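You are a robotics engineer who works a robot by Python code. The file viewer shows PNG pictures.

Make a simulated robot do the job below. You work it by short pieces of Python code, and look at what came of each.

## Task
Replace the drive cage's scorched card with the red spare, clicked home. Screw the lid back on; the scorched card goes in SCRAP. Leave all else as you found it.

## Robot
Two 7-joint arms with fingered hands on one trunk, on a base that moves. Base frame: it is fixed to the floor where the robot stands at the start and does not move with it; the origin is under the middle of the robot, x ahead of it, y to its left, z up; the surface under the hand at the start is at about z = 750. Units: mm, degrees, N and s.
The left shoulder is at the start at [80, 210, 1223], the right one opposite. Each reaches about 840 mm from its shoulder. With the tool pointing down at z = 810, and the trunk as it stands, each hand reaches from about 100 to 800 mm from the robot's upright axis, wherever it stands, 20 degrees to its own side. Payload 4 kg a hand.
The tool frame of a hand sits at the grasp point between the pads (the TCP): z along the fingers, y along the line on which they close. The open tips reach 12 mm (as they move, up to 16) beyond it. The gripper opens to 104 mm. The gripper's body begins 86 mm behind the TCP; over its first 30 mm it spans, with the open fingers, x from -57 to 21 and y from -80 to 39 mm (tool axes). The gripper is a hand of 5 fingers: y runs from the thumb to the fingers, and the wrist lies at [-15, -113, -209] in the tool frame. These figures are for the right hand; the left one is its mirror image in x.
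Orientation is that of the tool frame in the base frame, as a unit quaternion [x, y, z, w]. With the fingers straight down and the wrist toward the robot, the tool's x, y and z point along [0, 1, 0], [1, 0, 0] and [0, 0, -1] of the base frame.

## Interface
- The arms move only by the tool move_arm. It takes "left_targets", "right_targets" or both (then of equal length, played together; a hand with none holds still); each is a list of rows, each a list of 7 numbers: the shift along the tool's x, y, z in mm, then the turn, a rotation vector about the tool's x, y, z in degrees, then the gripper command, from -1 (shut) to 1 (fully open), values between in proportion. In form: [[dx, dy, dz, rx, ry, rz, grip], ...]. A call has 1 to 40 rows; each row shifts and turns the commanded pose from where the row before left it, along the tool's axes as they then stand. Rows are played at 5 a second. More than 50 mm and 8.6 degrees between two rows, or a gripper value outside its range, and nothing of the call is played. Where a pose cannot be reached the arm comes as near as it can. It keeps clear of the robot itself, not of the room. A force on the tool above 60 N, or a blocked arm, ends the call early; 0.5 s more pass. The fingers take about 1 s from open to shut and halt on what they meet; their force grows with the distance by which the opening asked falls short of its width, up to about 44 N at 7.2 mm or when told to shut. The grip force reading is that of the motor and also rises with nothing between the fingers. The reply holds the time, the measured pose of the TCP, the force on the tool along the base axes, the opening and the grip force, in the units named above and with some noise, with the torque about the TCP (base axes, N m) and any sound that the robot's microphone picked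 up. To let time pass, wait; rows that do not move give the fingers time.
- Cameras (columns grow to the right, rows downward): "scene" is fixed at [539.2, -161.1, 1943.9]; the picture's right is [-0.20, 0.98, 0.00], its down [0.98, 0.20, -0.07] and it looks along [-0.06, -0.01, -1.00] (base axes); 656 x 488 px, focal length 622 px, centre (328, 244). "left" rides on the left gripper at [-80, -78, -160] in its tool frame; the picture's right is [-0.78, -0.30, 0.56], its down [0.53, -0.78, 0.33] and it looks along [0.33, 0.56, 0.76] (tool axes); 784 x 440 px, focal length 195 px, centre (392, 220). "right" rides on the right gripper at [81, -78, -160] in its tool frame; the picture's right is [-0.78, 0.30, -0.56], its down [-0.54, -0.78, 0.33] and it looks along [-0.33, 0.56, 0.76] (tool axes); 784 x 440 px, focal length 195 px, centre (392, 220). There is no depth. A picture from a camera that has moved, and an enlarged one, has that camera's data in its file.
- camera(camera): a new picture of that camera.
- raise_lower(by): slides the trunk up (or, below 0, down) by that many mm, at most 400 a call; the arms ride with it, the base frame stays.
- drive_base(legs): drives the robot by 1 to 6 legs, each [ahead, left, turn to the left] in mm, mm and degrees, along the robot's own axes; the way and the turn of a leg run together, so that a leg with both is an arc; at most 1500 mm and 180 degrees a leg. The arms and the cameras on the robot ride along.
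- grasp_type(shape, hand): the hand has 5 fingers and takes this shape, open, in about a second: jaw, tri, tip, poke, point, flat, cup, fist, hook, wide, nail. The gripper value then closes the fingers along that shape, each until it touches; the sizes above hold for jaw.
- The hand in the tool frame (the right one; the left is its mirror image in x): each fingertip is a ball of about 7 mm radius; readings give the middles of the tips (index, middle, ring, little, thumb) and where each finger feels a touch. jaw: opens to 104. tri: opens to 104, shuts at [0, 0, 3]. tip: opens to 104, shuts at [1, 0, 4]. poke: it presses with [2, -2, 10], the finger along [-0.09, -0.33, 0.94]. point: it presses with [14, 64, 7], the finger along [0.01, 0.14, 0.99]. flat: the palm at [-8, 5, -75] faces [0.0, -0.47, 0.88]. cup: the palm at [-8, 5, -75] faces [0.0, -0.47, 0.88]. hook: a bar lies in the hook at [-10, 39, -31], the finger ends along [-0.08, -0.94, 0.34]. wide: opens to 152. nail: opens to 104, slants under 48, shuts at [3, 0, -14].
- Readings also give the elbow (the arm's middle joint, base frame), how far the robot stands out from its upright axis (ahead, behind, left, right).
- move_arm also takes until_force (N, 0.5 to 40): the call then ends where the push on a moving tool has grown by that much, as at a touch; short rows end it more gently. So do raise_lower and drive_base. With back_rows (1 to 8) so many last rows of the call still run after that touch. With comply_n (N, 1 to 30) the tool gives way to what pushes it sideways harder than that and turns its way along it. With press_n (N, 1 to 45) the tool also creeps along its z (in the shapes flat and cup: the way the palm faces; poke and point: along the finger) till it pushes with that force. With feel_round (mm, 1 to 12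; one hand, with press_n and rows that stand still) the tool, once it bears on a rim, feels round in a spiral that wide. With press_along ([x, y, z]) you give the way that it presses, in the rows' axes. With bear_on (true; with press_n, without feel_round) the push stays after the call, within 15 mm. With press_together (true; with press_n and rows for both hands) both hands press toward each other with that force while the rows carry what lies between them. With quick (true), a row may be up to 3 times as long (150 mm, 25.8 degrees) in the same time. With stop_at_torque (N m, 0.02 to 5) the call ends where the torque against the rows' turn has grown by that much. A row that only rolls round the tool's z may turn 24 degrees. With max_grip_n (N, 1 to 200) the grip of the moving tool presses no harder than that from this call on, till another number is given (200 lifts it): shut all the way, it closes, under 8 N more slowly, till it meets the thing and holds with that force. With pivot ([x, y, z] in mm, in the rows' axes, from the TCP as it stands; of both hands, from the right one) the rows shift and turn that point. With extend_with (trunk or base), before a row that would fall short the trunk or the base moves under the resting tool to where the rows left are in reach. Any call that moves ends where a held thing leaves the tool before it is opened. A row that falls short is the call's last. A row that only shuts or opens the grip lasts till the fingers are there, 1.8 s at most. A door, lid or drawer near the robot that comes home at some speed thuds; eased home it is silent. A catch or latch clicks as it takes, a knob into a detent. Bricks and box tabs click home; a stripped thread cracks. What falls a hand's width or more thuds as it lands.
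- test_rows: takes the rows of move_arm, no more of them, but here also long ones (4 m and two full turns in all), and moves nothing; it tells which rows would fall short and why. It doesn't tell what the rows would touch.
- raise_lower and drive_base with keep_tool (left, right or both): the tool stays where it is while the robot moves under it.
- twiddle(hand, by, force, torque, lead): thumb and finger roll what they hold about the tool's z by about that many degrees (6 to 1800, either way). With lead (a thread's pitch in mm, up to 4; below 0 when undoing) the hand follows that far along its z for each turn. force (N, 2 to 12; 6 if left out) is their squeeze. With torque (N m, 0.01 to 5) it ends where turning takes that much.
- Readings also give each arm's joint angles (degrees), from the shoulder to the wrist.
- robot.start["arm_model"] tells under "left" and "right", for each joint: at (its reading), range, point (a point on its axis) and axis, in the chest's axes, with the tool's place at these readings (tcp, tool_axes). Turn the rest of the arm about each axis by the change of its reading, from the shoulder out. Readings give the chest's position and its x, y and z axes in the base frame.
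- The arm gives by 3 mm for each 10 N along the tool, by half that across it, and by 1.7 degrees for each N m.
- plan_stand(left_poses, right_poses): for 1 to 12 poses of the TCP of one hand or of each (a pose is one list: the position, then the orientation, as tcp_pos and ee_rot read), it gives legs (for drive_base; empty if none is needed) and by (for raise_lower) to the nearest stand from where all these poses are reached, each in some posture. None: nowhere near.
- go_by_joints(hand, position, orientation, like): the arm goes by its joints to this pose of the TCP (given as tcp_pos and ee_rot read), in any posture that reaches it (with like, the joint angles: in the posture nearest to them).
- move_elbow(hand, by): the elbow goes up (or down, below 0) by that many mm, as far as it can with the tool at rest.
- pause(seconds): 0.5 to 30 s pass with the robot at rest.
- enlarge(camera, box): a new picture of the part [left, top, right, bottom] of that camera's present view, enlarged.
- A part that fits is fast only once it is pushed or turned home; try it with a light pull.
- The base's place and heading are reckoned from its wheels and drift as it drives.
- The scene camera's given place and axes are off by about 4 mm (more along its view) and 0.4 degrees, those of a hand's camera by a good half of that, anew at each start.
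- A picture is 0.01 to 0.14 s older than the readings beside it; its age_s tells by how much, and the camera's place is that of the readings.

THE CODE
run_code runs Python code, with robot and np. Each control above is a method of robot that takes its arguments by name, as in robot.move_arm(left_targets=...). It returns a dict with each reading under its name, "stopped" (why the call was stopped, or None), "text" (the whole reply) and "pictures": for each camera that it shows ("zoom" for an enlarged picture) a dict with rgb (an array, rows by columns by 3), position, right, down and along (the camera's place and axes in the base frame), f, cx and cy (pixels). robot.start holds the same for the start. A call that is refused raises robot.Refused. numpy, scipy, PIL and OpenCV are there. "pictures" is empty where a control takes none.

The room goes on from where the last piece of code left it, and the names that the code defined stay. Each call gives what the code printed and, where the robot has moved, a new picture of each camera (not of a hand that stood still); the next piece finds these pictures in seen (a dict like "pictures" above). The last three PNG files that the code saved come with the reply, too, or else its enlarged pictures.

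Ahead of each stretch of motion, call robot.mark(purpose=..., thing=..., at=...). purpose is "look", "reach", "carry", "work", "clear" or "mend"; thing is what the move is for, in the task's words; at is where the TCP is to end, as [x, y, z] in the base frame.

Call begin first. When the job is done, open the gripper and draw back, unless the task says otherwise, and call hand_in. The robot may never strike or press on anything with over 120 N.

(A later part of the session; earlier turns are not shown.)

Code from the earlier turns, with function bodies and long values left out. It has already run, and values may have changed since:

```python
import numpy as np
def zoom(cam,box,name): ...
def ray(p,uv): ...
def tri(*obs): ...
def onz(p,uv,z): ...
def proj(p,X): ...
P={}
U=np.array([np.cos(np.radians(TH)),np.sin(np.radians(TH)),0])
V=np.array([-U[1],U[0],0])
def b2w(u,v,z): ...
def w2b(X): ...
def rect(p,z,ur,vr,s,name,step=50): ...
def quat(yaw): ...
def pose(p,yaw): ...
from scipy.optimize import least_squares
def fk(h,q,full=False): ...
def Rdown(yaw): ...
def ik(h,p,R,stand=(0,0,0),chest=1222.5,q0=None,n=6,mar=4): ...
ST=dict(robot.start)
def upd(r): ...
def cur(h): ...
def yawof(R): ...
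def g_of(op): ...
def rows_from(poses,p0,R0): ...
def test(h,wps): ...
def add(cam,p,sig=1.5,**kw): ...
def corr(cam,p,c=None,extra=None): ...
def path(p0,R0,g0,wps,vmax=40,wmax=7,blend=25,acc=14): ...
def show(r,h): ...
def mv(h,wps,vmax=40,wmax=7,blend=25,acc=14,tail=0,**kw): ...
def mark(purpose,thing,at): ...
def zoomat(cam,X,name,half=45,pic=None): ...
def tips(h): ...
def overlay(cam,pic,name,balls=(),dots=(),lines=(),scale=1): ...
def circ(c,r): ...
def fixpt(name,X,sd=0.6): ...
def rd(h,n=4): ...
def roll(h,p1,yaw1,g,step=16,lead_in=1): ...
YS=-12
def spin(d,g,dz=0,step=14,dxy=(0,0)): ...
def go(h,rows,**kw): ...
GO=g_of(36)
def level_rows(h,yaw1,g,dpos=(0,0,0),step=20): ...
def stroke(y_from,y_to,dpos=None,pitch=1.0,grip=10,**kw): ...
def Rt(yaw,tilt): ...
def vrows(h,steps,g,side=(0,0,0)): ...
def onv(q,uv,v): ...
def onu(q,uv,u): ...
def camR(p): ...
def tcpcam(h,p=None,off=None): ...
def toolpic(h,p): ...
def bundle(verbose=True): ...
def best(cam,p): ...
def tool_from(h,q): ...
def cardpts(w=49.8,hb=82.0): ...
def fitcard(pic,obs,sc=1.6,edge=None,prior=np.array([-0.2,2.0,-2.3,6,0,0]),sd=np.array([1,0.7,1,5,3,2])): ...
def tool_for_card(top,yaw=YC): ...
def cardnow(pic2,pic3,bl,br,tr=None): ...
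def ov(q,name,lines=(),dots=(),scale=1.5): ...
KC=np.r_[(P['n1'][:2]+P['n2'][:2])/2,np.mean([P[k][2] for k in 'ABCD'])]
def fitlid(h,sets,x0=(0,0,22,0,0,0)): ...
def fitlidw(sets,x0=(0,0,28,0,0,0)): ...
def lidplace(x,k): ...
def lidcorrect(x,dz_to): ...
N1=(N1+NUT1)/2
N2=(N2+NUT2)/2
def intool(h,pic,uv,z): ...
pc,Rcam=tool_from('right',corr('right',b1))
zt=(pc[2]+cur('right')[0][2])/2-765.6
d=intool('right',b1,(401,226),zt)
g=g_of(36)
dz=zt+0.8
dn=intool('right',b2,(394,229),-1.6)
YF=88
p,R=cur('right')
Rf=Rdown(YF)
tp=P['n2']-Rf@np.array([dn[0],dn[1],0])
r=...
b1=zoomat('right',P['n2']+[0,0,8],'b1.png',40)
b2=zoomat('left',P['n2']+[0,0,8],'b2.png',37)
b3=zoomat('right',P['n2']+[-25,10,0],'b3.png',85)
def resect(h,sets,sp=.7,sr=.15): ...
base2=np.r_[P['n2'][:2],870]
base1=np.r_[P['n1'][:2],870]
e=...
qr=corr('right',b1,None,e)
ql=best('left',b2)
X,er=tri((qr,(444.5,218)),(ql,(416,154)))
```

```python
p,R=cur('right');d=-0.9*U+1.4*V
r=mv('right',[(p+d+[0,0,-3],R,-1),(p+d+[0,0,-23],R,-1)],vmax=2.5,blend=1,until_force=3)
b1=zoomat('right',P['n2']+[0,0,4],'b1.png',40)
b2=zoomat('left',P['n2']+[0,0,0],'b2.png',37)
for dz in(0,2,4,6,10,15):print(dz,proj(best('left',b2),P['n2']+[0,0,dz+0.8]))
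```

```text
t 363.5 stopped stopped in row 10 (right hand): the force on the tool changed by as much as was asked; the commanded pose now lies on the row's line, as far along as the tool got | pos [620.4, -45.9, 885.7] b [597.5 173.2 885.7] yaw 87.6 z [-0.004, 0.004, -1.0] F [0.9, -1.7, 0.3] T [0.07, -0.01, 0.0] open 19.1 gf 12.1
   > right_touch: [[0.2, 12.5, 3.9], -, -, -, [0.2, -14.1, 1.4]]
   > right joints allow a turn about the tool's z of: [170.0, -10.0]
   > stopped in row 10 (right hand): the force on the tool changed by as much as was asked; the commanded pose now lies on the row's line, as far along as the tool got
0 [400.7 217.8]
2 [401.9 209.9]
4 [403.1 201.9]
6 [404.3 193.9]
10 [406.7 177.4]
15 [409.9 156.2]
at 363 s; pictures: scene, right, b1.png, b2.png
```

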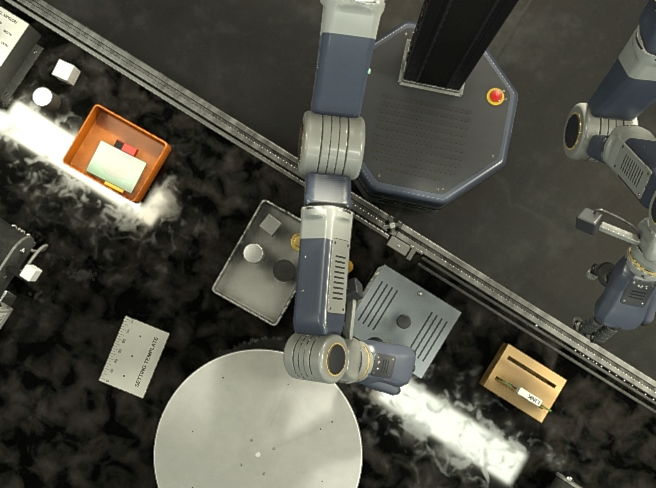

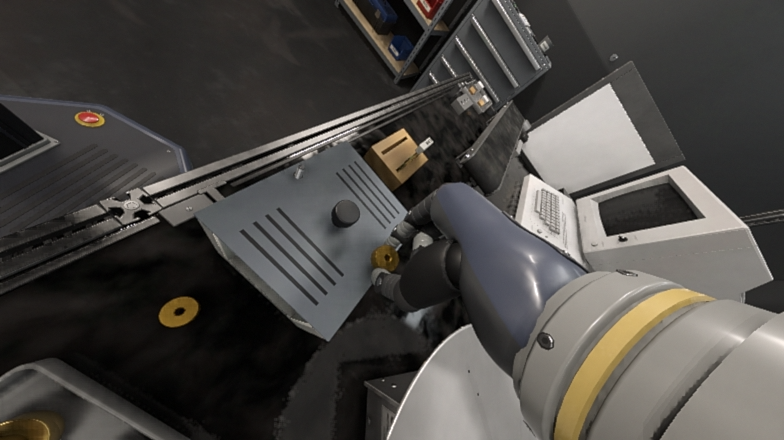

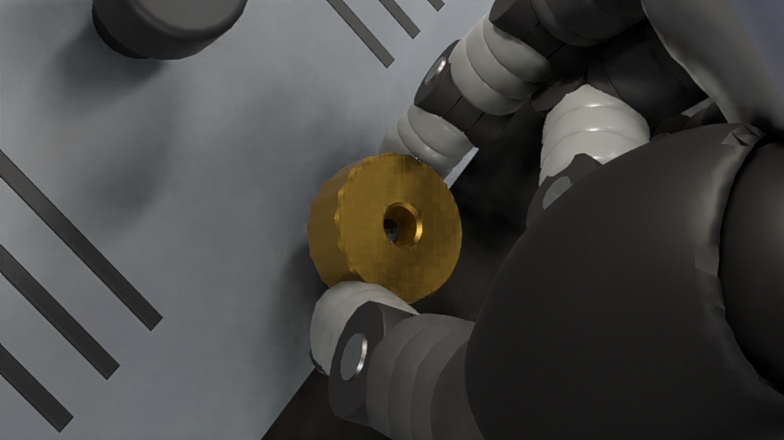

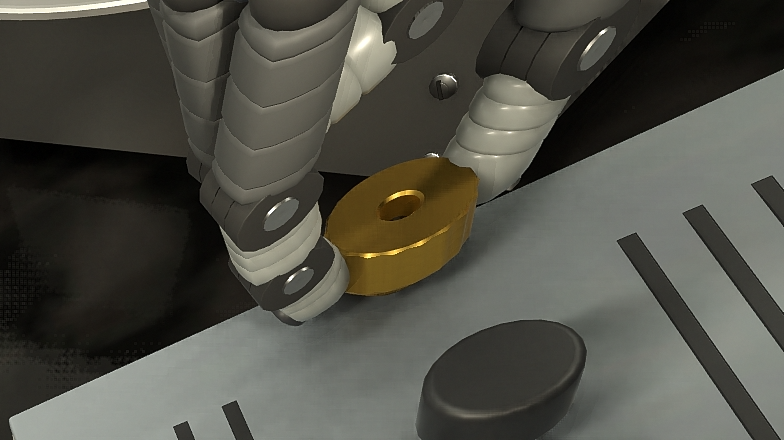

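```python
PV=[0.3,-1.6,0]
mark('work','far lid nut',P['n2']+[0,0,-1])
def turn_cw(d,push=0,tq=0.2,step=13):
    rows=([[0,0,push,0,0,0,-1]] if push else [])+spin(-d,-1,d/360.,step=step)
    return go('right',rows,pivot=PV,stop_at_torque=tq)
def wind(y_to,dz=0,grip=12):
    y=yawof(cur('right')[1])
    return go('right',[[0,0,0,0,0,0,GO]]+spin(y_to-y,GO,dz,step=20)+[[0,0,0,0,0,0,GO],[0,0,0,0,0,0,-1]],max_grip_n=grip,pivot=PV)
r=turn_cw(150,push=1.0)
if not r['stopped']:
    r=wind(88,dz=-1.5)
    b2=zoomat('left',P['n2']+[0,0,0],'b2.png',37)
    b1=zoomat('right',P['n2']+[0,0,4],'b1.png',40)
```

```text
t 366.7 stopped None | pos [618.4, -48.6, 886.0] b [596.6 170.  886. ] yaw -62.2 z [0.006, -0.001, -1.0] F [-1.6, -1.4, 1.4] T [-0.03, 0.0, 0.0] open 19.4 gf 11.6
   > right_touch: [[0.2, 11.2, 4.6], -, -, -, [-0.8, -14.2, 1.7]]
   > right joints allow a turn about the tool's z of: [20.0, -160.0]
t 371.9 stopped None | pos [618.6, -45.2, 886.3] b [595.6 173.3 886.3] yaw 87.9 z [-0.002, 0.008, -1.0] F [1.4, 2.5, -0.6] T [0.04, -0.02, -0.04] open 20.6 gf 12.0
   > right_touch: [[1.5, 10.8, 4.4], -, -, -, [-0.4, -14.6, 3.5]]
   > right joints allow a turn about the tool's z of: [170.0, -10.0]
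at 372 s; pictures: scene, b2.png, b1.png
```

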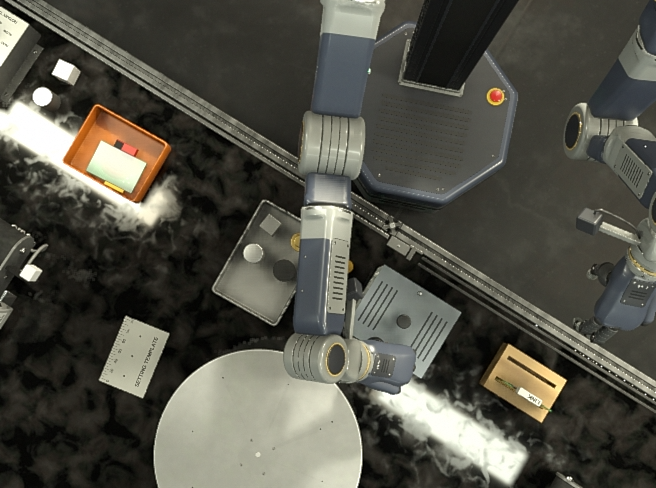

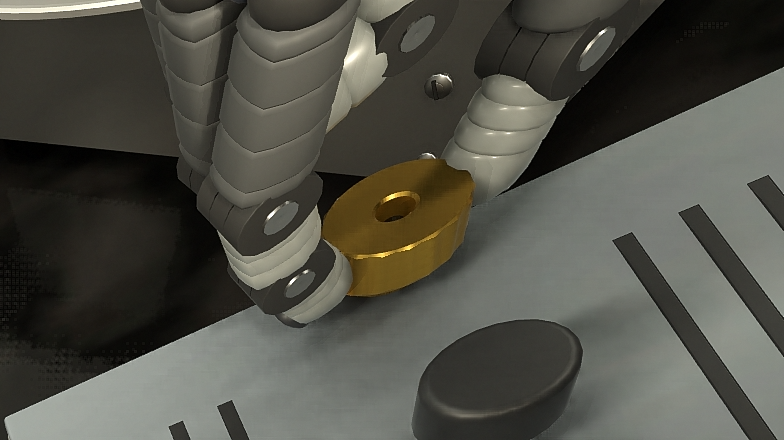

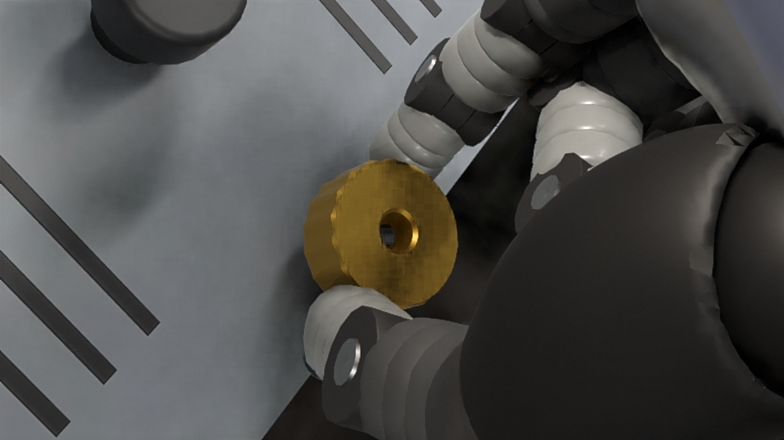

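```python
for i in range(8):
    r=turn_cw(150,push=0.5 if i<2 else 0,tq=0.18)
    if r['stopped'] or np.linalg.norm(r['right_wrist_force'])>8 or abs(r['right_ft_torque'][2])>0.12 or 'heard' in r['text']:break
    if i<7:r=wind(88,dz=-0.5 if i<2 else 0)
print(i)
b2=zoomat('left',P['n2']+[0,0,0],'b2.png',37)
b1=zoomat('right',P['n2']+[0,0,0],'b1.png',40)
```

```text
t 375.1 stopped None | pos [618.0, -48.1, 885.9] b [596.  170.3 885.9] yaw -62.2 z [0.001, 0.002, -1.0] F [0.7, -1.1, -0.2] T [0.0, -0.03, -0.02] open 20.7 gf 12.1
   > right_touch: [[0.8, 10.6, 4.0], -, -, -, [0.7, -13.5, 3.2]]
   > right joints allow a turn about the tool's z of: [20.0, -160.0]
t 380.0 stopped None | pos [618.4, -45.9, 886.3] b [595.6 172.5 886.3] yaw 88.3 z [-0.002, 0.004, -1.0] F [-0.5, -0.6, -0.6] T [0.01, 0.0, 0.02] open 18.7 gf 12.1
   > right_touch: [[0.3, 11.9, 3.8], -, -, -, [-0.1, -12.9, 3.2]]
   > right joints allow a turn about the tool's z of: [170.0, -10.0]
t 383.2 stopped None | pos [619.1, -47.8, 885.5] b [596.9 171.  885.5] yaw -61.5 z [0.004, -0.007, -1.0] F [2.4, 2.5, 0.2] T [-0.08, 0.01, 0.02] open 17.7 gf 11.6
   > right_touch: [[0.0, 11.5, 4.7], -, -, -, [-0.4, -13.5, 2.4]]
   > right joints allow a turn about the tool's z of: [20.0, -160.0]
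t 387.9 stopped None | pos [618.3, -45.4, 887.4] b [595.3 173.  887.4] yaw 87.9 z [0.0, 0.002, -1.0] F [1.2, 0.4, 0.1] T [-0.01, -0.05, 0.02] open 19.1 gf 11.5
   > right_touch: [[0.9, 11.9, 4.1], -, -, -, [0.5, -13.1, 3.2]]
   > right joints allow a turn about the tool's z of: [170.0, -10.0]
t 390.9 stopped None | pos [619.8, -48.7, 887.2] b [597.9 170.4 887.2] yaw -62.1 z [0.001, 0.002, -1.0] F [-1.0, 2.1, 0.5] T [-0.01, -0.01, 0.04] open 18.1 gf 11.5
   > right_touch: [[0.3, 10.7, 4.4], -, -, -, [0.3, -14.5, 2.9]]
   > right joints allow a turn about the tool's z of: [20.0, -160.0]
t 395.6 stopped None | pos [618.8, -45.5, 885.9] b [595.9 173.1 885.9] yaw 87.8 z [0.0, 0.006, -1.0] F [0.8, -1.1, -1.1] T [0.0, -0.03, 0.02] open 19.5 gf 11.7
   > right_touch: [[0.2, 12.2, 4.2], -, -, -, [-0.2, -13.6, 3.2]]
   > right joints allow a turn about the tool's z of: [170.0, -10.0]
t 398.7 stopped None | pos [618.3, -48.5, 887.5] b [596.4 170.1 887.5] yaw -61.9 z [0.002, -0.001, -1.0] F [0.1, 0.9, -0.1] T [-0.02, -0.03, 0.02] open 18.4 gf 11.6
   > right_touch: [[0.9, 11.3, 4.4], -, -, -, [1.2, -13.9, 3.5]]
   > right joints allow a turn about the tool's z of: [20.0, -160.0]
t 403.4 stopped None | pos [619.0, -45.4, 886.7] b [596.  173.2 886.7] yaw 87.7 z [-0.004, 0.002, -1.0] F [-0.5, -1.8, 0.1] T [0.0, 0.01, 0.0] open 18.1 gf 11.7
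   > right_touch: [[0.5, 11.7, 3.8], -, -, -, [-0.5, -13.1, 2.8]]
   > right joints allow a turn about the tool's z of: [170.0, -10.0]
t 406.5 stopped None | pos [618.1, -47.0, 886.3] b [595.7 171.4 886.3] yaw -62.1 z [0.005, -0.005, -1.0] F [-3.1, 1.9, -0.1] T [0.01, 0.02, 0.03] open 18.8 gf 11.4
   > right_touch: [[-0.4, 12.0, 2.6], -, -, -, [1.6, -12.9, 3.3]]
   > right joints allow a turn about the tool's z of: [20.0, -160.0]
t 411.2 stopped None | pos [618.9, -46.4, 887.0] b [596.3 172.2 887. ] yaw 87.8 z [0.002, -0.0, -1.0] F [0.6, -0.7, 0.7] T [-0.03, -0.02, 0.03] open 17.5 gf 12.2
   > right_touch: [[0.2, 12.6, 4.3], -, -, -, [-0.4, -13.0, 3.4]]
   > right joints allow a turn about the tool's z of: [170.0, -10.0]
t 414.4 stopped None | pos [619.1, -46.2, 888.1] b [596.4 172.5 888.1] yaw -62.2 z [0.001, -0.004, -1.0] F [-1.4, 2.3, 0.6] T [0.03, -0.03, 0.03] open 16.3 gf 11.3
   > right_touch: [[-0.5, 11.7, 4.1], -, -, -, [1.3, -12.7, 4.5]]
   > right joints allow a turn about the tool's z of: [20.0, -160.0]
t 419.1 stopped None | pos [618.7, -44.7, 886.8] b [595.5 173.8 886.8] yaw 88.2 z [0.002, -0.002, -1.0] F [-0.1, 1.3, 0.8] T [0.02, -0.03, 0.02] open 19.0 gf 12.1
   > right_touch: [[0.2, 12.4, 4.0], -, -, -, [-0.4, -13.8, 3.1]]
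   > right joints allow a turn about the tool's z of: [170.0, -10.0]
t 422.1 stopped None | pos [619.0, -48.7, 887.3] b [597.2 170.1 887.3] yaw -62.0 z [0.001, -0.004, -1.0] F [1.1, 0.8, 0.3] T [0.0, 0.0, -0.01] open 20.5 gf 12.2
   > right_touch: [[-0.7, 11.3, 4.7], -, -, -, [0.8, -13.8, 3.1]]
   > right joints allow a turn about the tool's z of: [20.0, -160.0]
t 426.8 stopped None | pos [619.4, -46.3, 887.2] b [596.7 172.5 887.2] yaw 88.1 z [0.002, -0.0, -1.0] F [0.1, 1.3, -0.7] T [0.04, -0.01, 0.0] open 19.4 gf 11.5
   > right_touch: [[0.7, 11.0, 4.3], -, -, -, [-0.2, -13.2, 2.6]]
   > right joints allow a turn about the tool's z of: [170.0, -10.0]
t 429.8 stopped None | pos [617.1, -49.1, 886.9] b [595.5 169.1 886.9] yaw -61.9 z [0.002, -0.001, -1.0] F [-2.5, -1.9, 1.2] T [0.03, 0.02, 0.14] open 17.8 gf 12.1
   > right_touch: [[0.9, 10.8, 4.0], -, -, -, [-0.7, -15.0, 1.5]]
   > right joints allow a turn about the tool's z of: [20.0, -160.0]
7
at 430 s; pictures: scene, right, b2.png, b1.png
```

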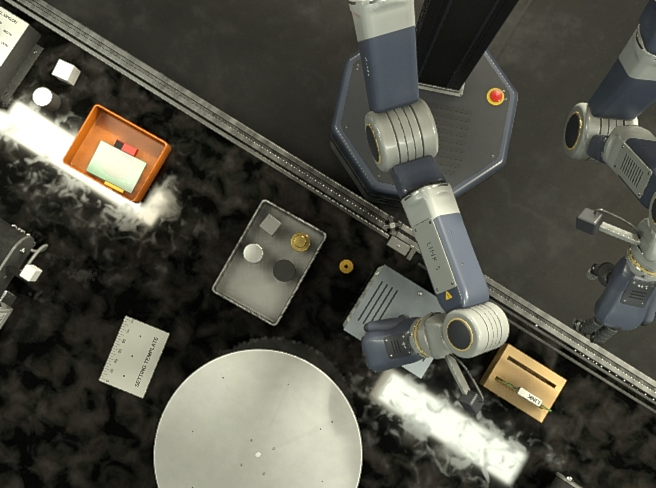

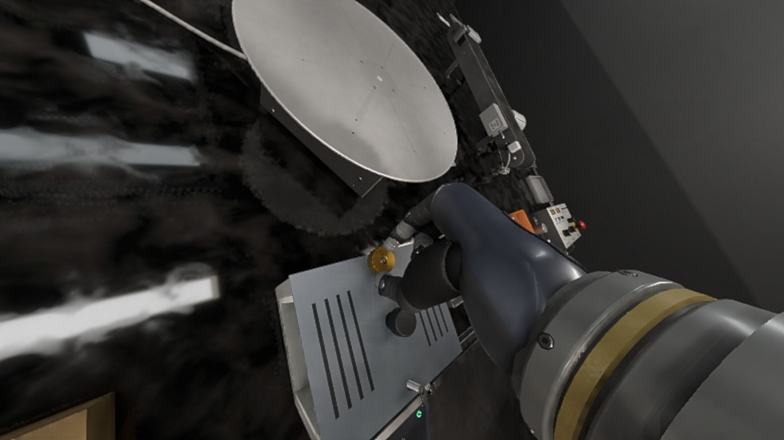

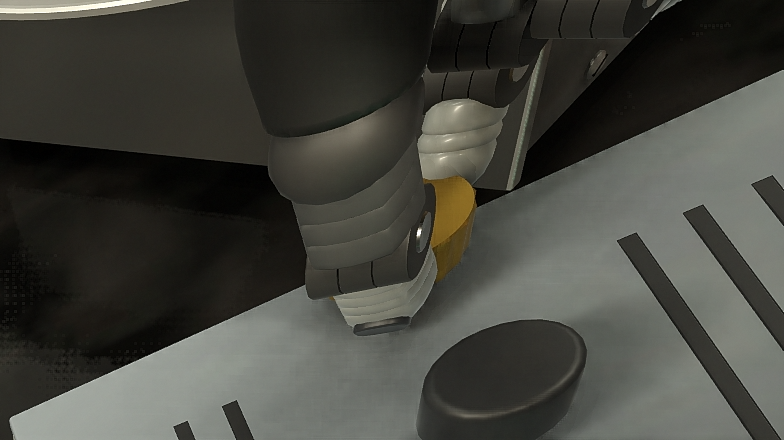

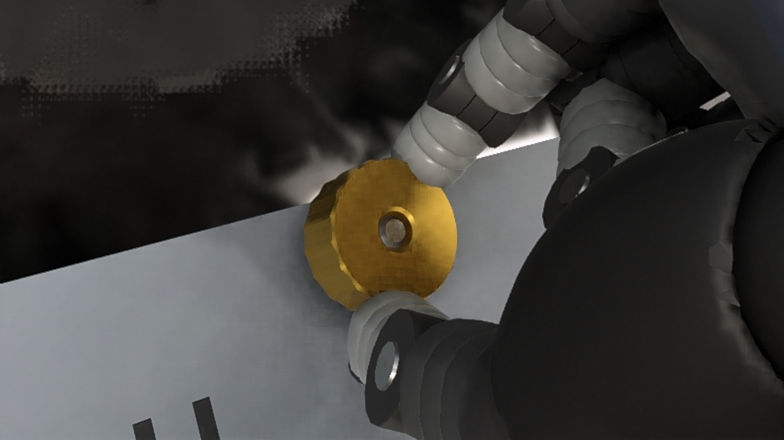

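```python
y=yawof(cur('right')[1])
r=go('right',[[0,0,0,0,0,0,GO]]+spin(15-y,GO,0,step=20)+[[0,0,2.6,0,0,0,GO],[0,0,0,0,0,0,-1]],max_grip_n=25,pivot=PV)
b1=zoomat('right',P['n2']+[0,0,0],'b1.png',40)
r=go('right',spin(-70,-1,0,step=4),pivot=PV,stop_at_torque=0.33)
b2=zoomat('right',P['n2']+[0,0,0],'b2.png',40)
```

```text
t 433.7 stopped None | pos [620.1, -48.2, 885.5] b [598.  171.  885.5] yaw 14.7 z [-0.001, -0.002, -1.0] F [0.6, -1.6, -0.5] T [0.0, -0.04, -0.03] open 20.1 gf 10.8
   > right_touch: [[1.1, 11.9, 2.5], -, -, -, [0.2, -13.6, 2.4]]
   > right joints allow a turn about the tool's z of: [100.0, -90.0]
t 438.8 stopped stopped in row 16 (right hand): the held thing left the tool; the commanded pose is now the measured one | pos [627.2, -52.1, 886.0] b [606.  169.8 886. ] yaw -40.4 z [0.009, 0.004, -1.0] F [8.5, -3.7, -2.9] T [-0.03, 0.0, -0.01] open 10.7 gf 25.2
   > right_touch: [[3.7, 2.7, -1.8], -, -, -, -]
   > right joints allow a turn about the tool's z of: [40.0, -140.0]
   > stopped in row 16 (right hand): the held thing left the tool; the commanded pose is now the measured one
at 439 s; pictures: scene, right, b1.png, b2.png
```

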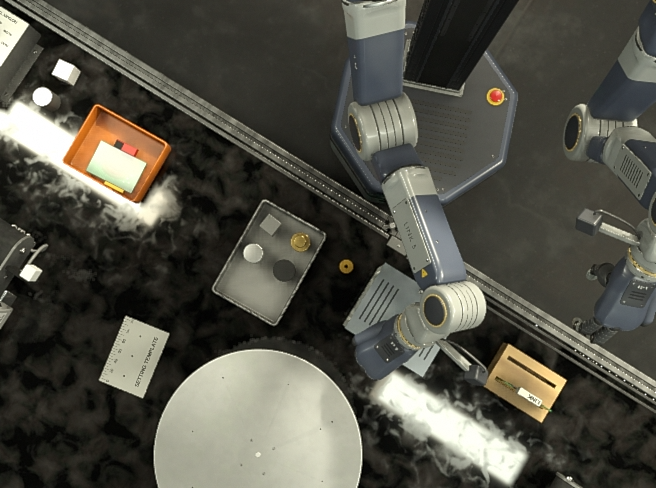

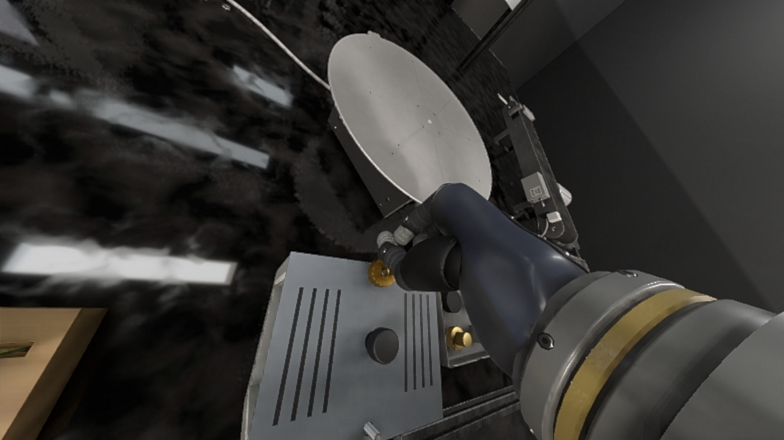

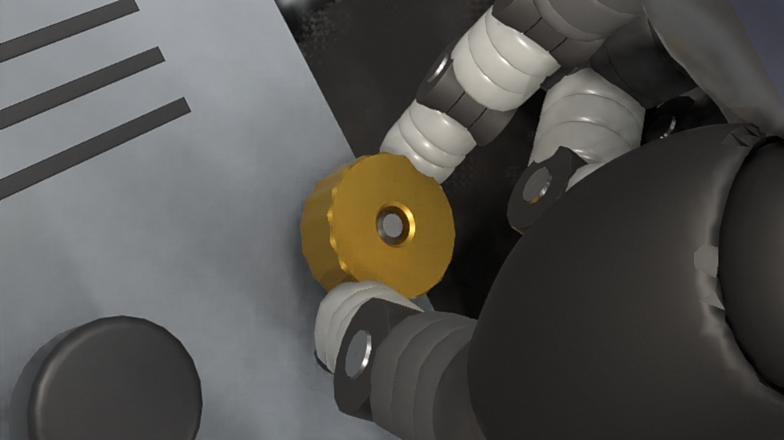

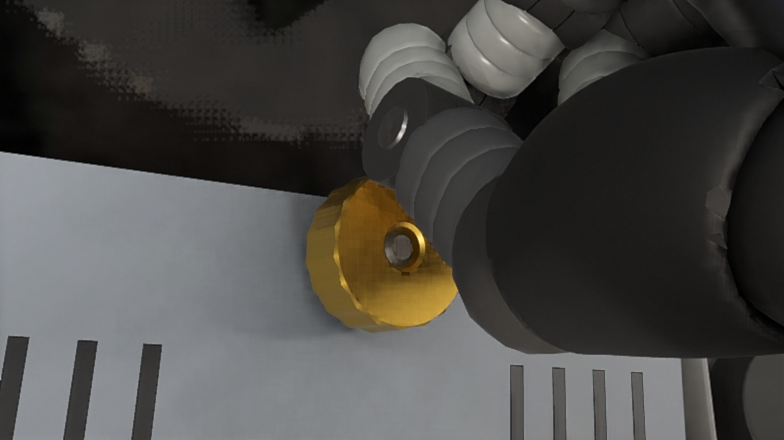

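```python
print(ST['right_fingertips'],ST['chest position'])
e=resect('right',[(b1,[(P['n2'],(392,225),1.5),(P['s4'],(187,104),2.5)])])
print('b1 tool',tool_from('right',corr('right',b1,None,e))[0],tool_from('right',corr('right',b1))[0])
e=resect('right',[(b2,[(P['n2'],(402,246),1.5),(P['s4'],(152,344),2.5),(P['s2'],(517,366),2.5)])])
pn,Rn=tool_from('right',corr('right',b2,None,e));print('now tool',pn,tool_from('right',corr('right',b2))[0],'nut in tool',Rn.T@(P['n2']+[0,0,.8]-pn))
x1=zoomat('left',P['n2'],'x1.png',37)
```

```text
[[2.5, 3.0, 1.3], [-8.3, -1.9, -58.7], [-24.6, -4.1, -66.2], [-37.6, -5.6, -70.8], [11.7, 12.3, -6.2]] [5.8, 0.0, 1223.9]
resect [0.71, -0.27, 0.19, 0.04, 0.11, 0.0] [-0.  -0.   0.7 -0.2]
b1 tool [621.1 -48.  883.5] [620.2 -47.6 883. ]
resect [-0.34, -2.15, 1.28, 0.38, -0.04, 0.03] [-1.3 -0.   1.8 -0.9 -0.2 -0.9]
now tool [630.9 -54.  884.7] [627.2 -53.1 885. ] nut in tool [ -1.9 -13.7  -0.9]
at 440 s; pictures: x1.png
```

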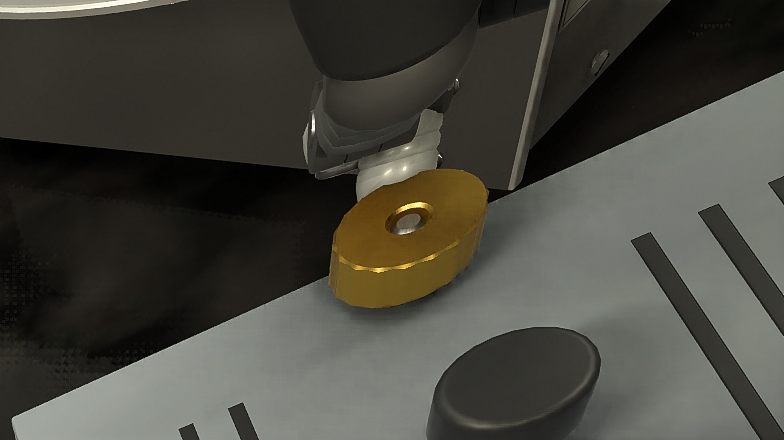

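```python
mark('clear','far lid nut',P['n2']+[0,0,40])
r=go('right',[[0,2,-2,0,0,0,-1],[0,1.5,-8,0,0,0,-1],[0,0,-12,0,0,0,g_of(15)]],max_grip_n=12)
p,R=cur('right')
mark('reach','near lid nut',N1+[0,0,-1])
r=mv('right',[(p+[0,0,25]-15*V,R,g_of(36)),(N1+[0,0,160]+12*V,Rdown(YS),g_of(40)),(N1+[0,0,17],Rdown(YS),g_of(40))],vmax=34)
b1=zoomat('right',N1,'b1.png',45)
x2=zoomat('scene',KC,'x2.png',64)
x3=zoomat('left',KC,'x3.png',90)
print(r['right_fingertips'])
```

```text
t 440.8 stopped None | pos [625.4, -53.8, 907.2] b [604.9 167.6 907.2] yaw -40.2 z [0.008, 0.002, -1.0] F [0.9, 0.8, 0.5] T [-0.02, -0.01, -0.04] open 13.6 gf 0.0
   > right joints allow a turn about the tool's z of: [50.0, -140.0]
t 444.3 stopped None | pos [491.6, -139.3, 783.0] b [509.3  40.8 783. ] yaw -12.0 z [0.002, 0.004, -1.0] F [0.4, -0.2, -0.3] T [0.0, 0.0, 0.01] open 40.1 gf 0.0
   > right joints allow a turn about the tool's z of: [150.0, -200.0]
[[0.1, 26.5, 4.1], [-7.9, -3.1, -46.5], [-24.9, -6.5, -55.2], [-35.9, -7.8, -60.6], [-0.1, -27.9, 2.9]]
at 444 s; pictures: scene, right, b1.png, x2.png, x3.png
```

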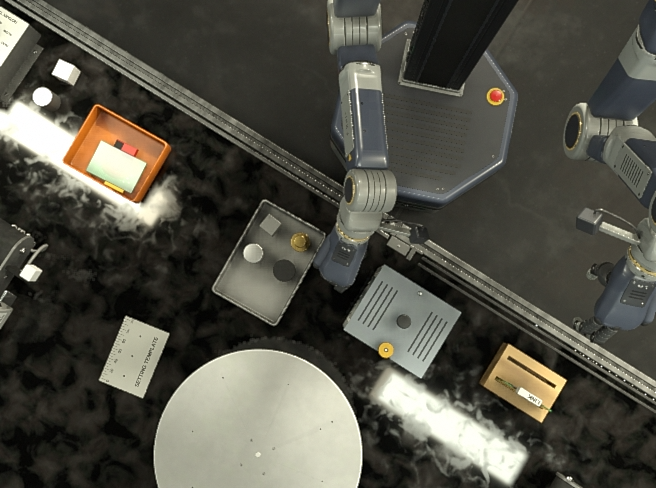

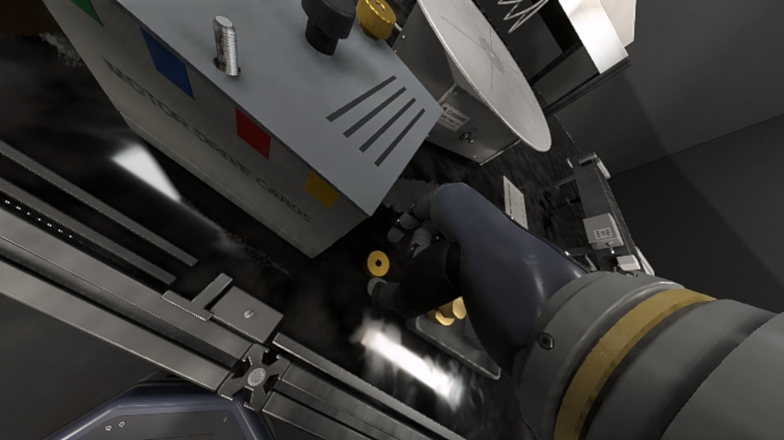

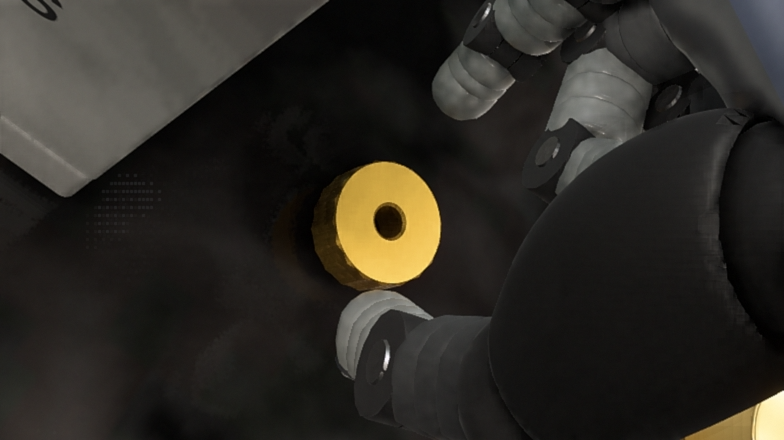

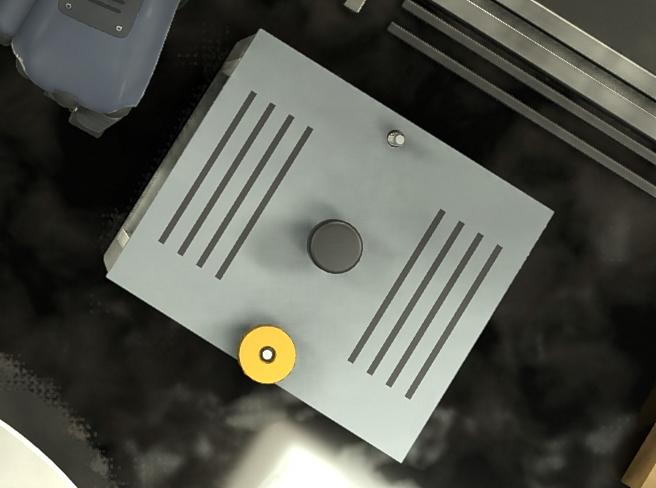

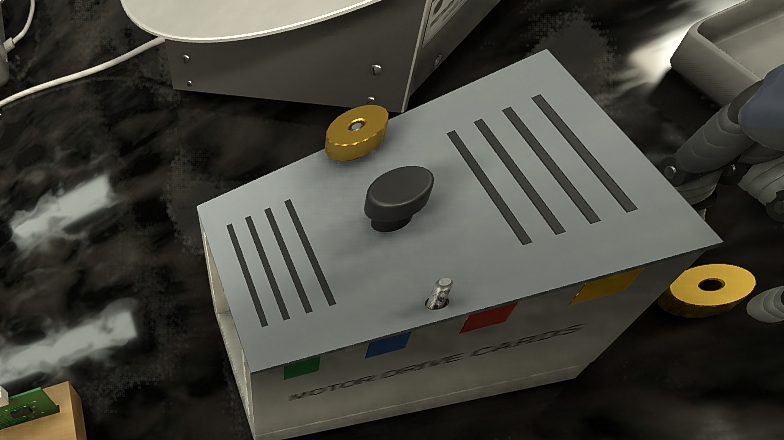

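```python
qs=corr('scene',x2)
print('studs now - before',w2b(onz(qs,(399,139.5),884.7)-P['n1']),w2b(onz(qs,(267,354.5),884.7)-P['n2']))
print('corners',[w2b(onz(qs,a,870)-P[k]) for k,a in zip('ABCD',[(260,28),(554,212),(402,463),(106,276)])])
x4=zoomat('left',P['n2'],'x4.png',37)
pc,Rcam=tool_from('right',corr('right',b1));zt=(pc[2]+cur('right')[0][2])/2-765.6
d=intool('right',b1,(390,221),zt);print(pc,d)
g=g_of(36);dz=zt+1.0;d[1]+=1.0
r=go('right',[[float(d[0])/2,float(d[1])/2,0.3*dz,0,0,0,g],[float(d[0])/2,float(d[1])/2,0.35*dz,0,0,0,g],[0,0,0.23*dz,0,0,0,g],[0,0,0.12*dz,0,0,0,g]],until_force=4)
r=go('right',[[0,0,0,0,0,0,g_of(30)],[0,0,0,0,0,0,-1]],max_grip_n=12)
b2=zoomat('right',N1,'b2.png',45)
print(r['right_fingertips'])
```

```text
studs now - before [ 0.2 -0.2  0.1] [ 0.  -0.3 -0. ]
corners [array([-0.7, -0.5,  0.1]), array([0.1, 0.3, 0.2]), array([0.1, 0.5, 0.1]), array([ 0.2, -0.5,  0.1])]
[ 492.4 -137.5  782.5] [-1.1 -2.2 17.1]
t 445.6 stopped None | pos [491.1, -140.1, 764.5] b [509.1  39.9 764.5] yaw -12.0 z [0.002, 0.004, -1.0] F [0.2, -0.7, -0.3] T [-0.04, -0.03, -0.03] open 37.2 gf 0.1
   > right joints allow a turn about the tool's z of: [150.0, -200.0]
t 447.1 stopped None | pos [491.2, -140.1, 764.7] b [509.2  39.9 764.7] yaw -12.0 z [0.002, 0.004, -1.0] F [0.9, 0.6, 0.3] T [0.01, -0.01, 0.01] open 23.7 gf 11.9
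   > right_touch: [[1.3, 13.0, 2.8], -, -, -, [0.1, -11.4, 2.0]]
   > right joints allow a turn about the tool's z of: [150.0, -200.0]
[[0.8, 16.4, 3.8], [-7.9, -3.3, -52.9], [-24.8, -8.4, -60.1], [-36.1, -7.4, -67.3], [-0.6, -17.1, 2.5]]
at 447 s; pictures: scene, right, x4.png, b2.png
```

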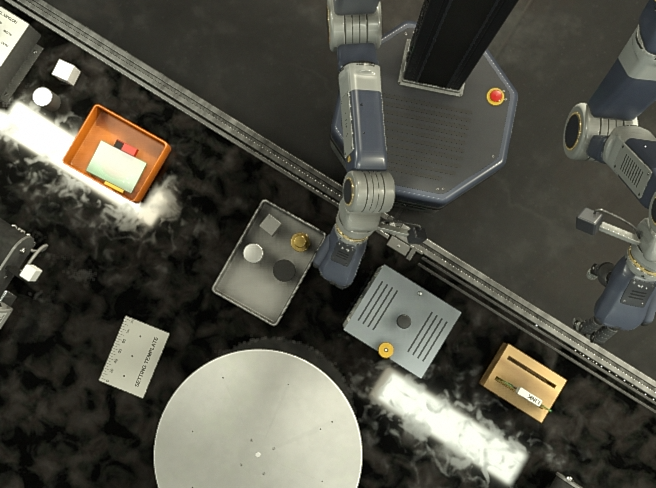

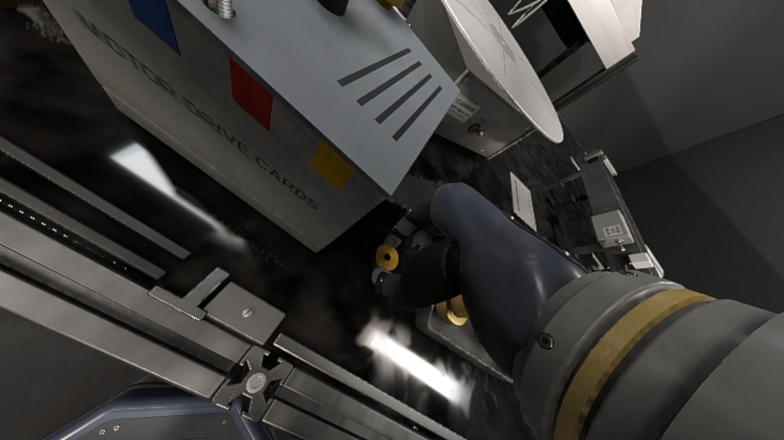

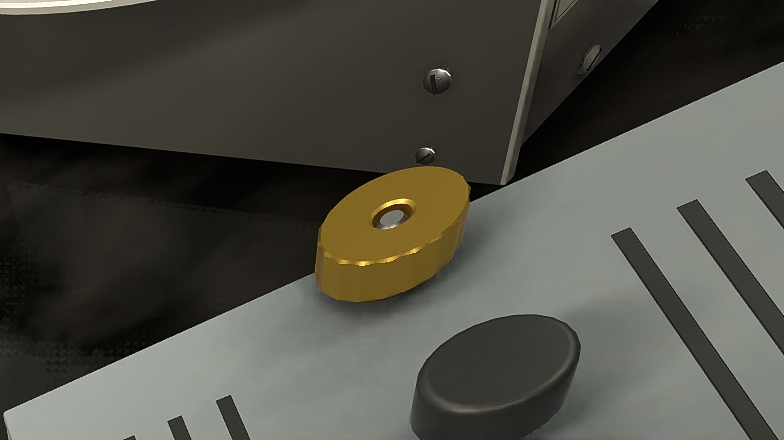

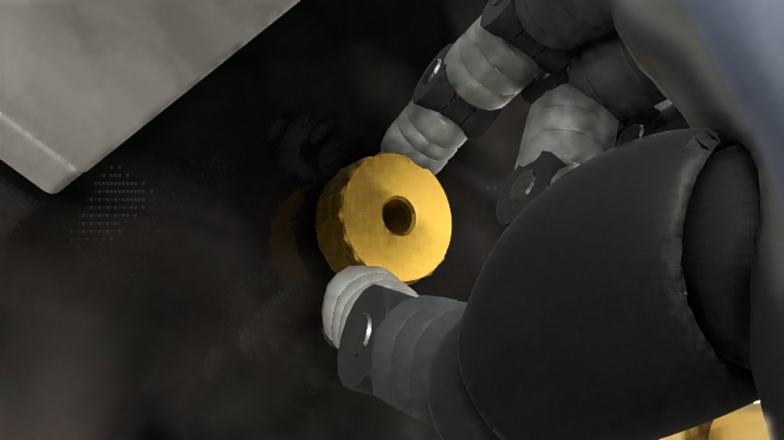

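```python
dn=intool('right',b2,(399,215),-1.3);print(dn)
mark('carry','near lid nut',P['n1']+[0,0,3])
p,R=cur('right');Rf=Rdown(72)
tp=P['n1']-Rf@np.array([dn[0],dn[1],0])
r=mv('right',[(p+[0,0,120],R,-1),(b2w(497,75,928),Rdown(20),-1),(tp+[0,0,42],Rf,-1),(tp+[0,0,21],Rf,-1)],vmax=36,wmax=7.5,acc=10)
b1=zoomat('right',P['n1']+[0,0,8],'b1.png',40)
b2=zoomat('left',P['n1']+[0,0,10],'b2.png',37)
b3=zoomat('right',P['n1']+[30,-10,0],'b3.png',85)
p,R=cur('right')
print(robot.test_rows(right_targets=spin(-100,-1,20)+spin(153,-1,0,20)+spin(-153,-1))['text'])
```

```text
[ 0.8  0.  -1.3]
t 451.4 stopped None | pos [512.9, -6.1, 905.6] b [482.9 173.1 905.6] yaw 72.1 z [-0.0, -0.002, -1.0] F [0.2, 0.9, 0.1] T [-0.01, 0.01, 0.0] open 23.1 gf 11.8
   > right_touch: [[1.1, 13.1, 3.1], -, -, -, [1.1, -11.9, 2.9]]
   > right joints allow a turn about the tool's z of: [210.0, -110.0]
every row is in reach
right fingertips at the last pose, as now bent (base frame): [[529.0, -14.0, 883.0], [508.0, -13.0, 945.0], [498.0, -27.0, 952.0], [491.0, -37.0, 956.0], [498.0, 2.0, 884.0]]
at 451 s; pictures: scene, right, b1.png, b2.png, b3.png
```

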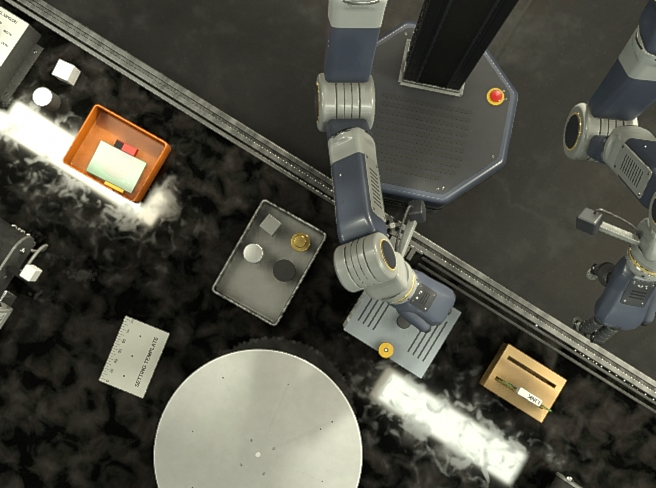

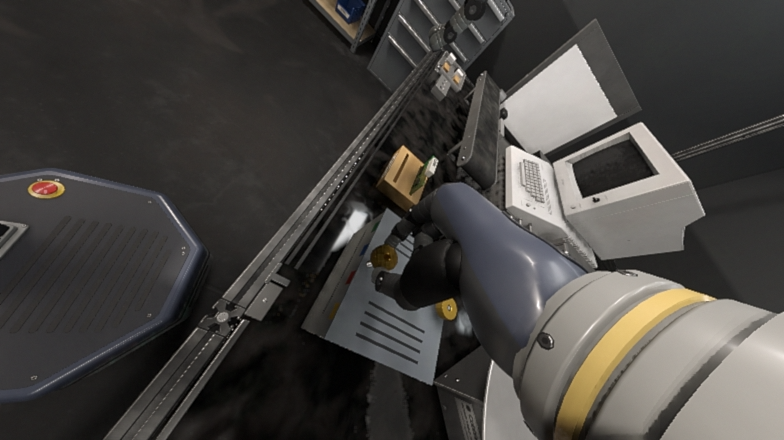

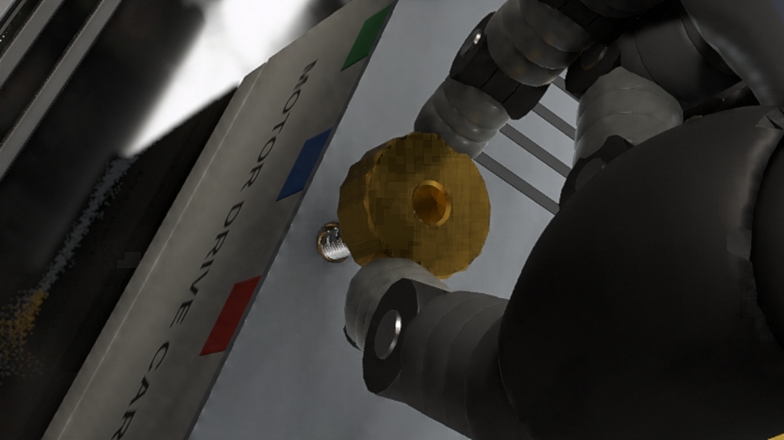

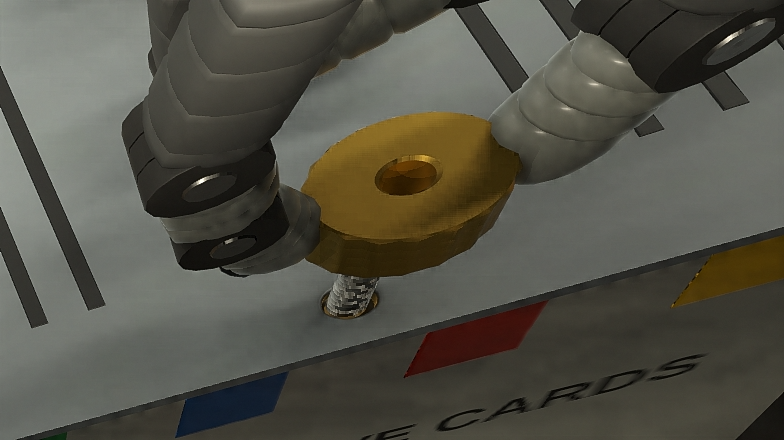

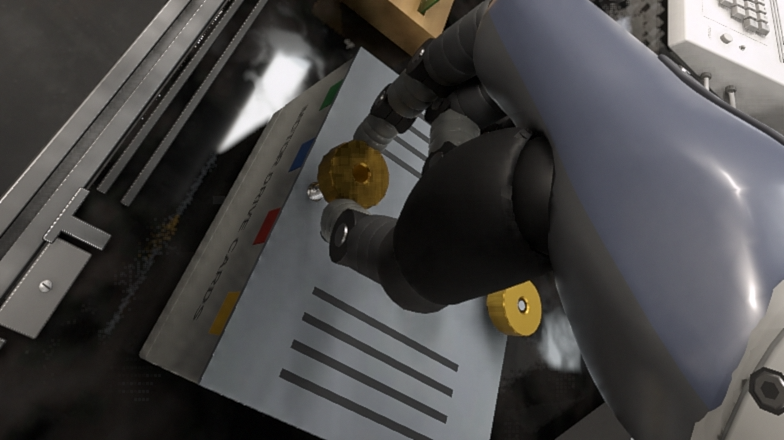

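```python
e=resect('right',[(b1,[(base1,(335,242),2)]),(b3,[(P['n2'],(522,306),1),(P['s1'],(314,290),1.5),(P['s2'],(457,369),1.5),(P['B'],(361,47),2),(P['A'],(201,383),2.5)])])
qr=corr('right',b1,None,e);ql=best('left',b2)
print('left base pred',proj(ql,base1),'s3',proj(ql,P['s3']))
X,er=tri((qr,(432,203)),(ql,(409,175)));off=w2b(X-P['n1']);print('nut top',X,er,'off',off)
bo=w2b(tri((qr,(335,242)),(ql,(351,304)))[0]-base1);print('base',bo)
if np.abs(off[:2]).max()<3.5 and er.max()<1:
    p,R=cur('right');d=-(off[0]-bo[0]/2)*U-(off[1]-bo[1]/2)*V
    r=mv('right',[(p+d+[0,0,-3],R,-1),(p+d+[0,0,-off[2]+0.5],R,-1)],vmax=2.5,blend=1,until_force=3)
    b1=zoomat('right',P['n1']+[0,0,4],'b1.png',40)
    b2=zoomat('left',P['n1']+[0,0,0],'b2.png',37)
    for dz in(0,2,4,6,10,15):print(dz,proj(best('left',b2),P['n1']+[0,0,dz+0.8]))
```

```text
resect [0.24, 0.21, 0.19, -0.01, 0.01, -0.03] [ 0.6  0.5 -0.8 -0.5  0.1 -0.1  0.6  0.2 -0.1 -0.2 -0.2  0.1]
left base pred [358.4 306.7] s3 [103.1 313.2]
nut top [514.2  -7.  907.4] [1. 1.] off [-0.4  0.7 22.8]
base [ 0.6  0.5 -0.4]
t 453.8 stopped stopped in row 9 (right hand): the force on the tool changed by as much as was asked; the commanded pose now lies on the row's line, as far along as the tool got | pos [515.5, -7.9, 886.6] b [485.9 172.3 886.6] yaw 72.1 z [-0.0, -0.002, -1.0] F [-0.1, -1.0, 0.9] T [0.06, 0.01, 0.01] open 23.1 gf 11.9
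   > right_touch: [[1.4, 13.4, 2.7], -, -, -, [2.0, -12.8, 3.0]]
   > right joints allow a turn about the tool's z of: [210.0, -100.0]
   > stopped in row 9 (right hand): the force on the tool changed by as much as was asked; the commanded pose now lies on the row's line, as far along as the tool got
0 [397.9 221.3]
2 [400.9 214.5]
4 [404.  207.5]
6 [407.1 200.5]
10 [413.5 186.2]
15 [421.7 167.7]
at 454 s; pictures: scene, right, b1.png, b2.png
```

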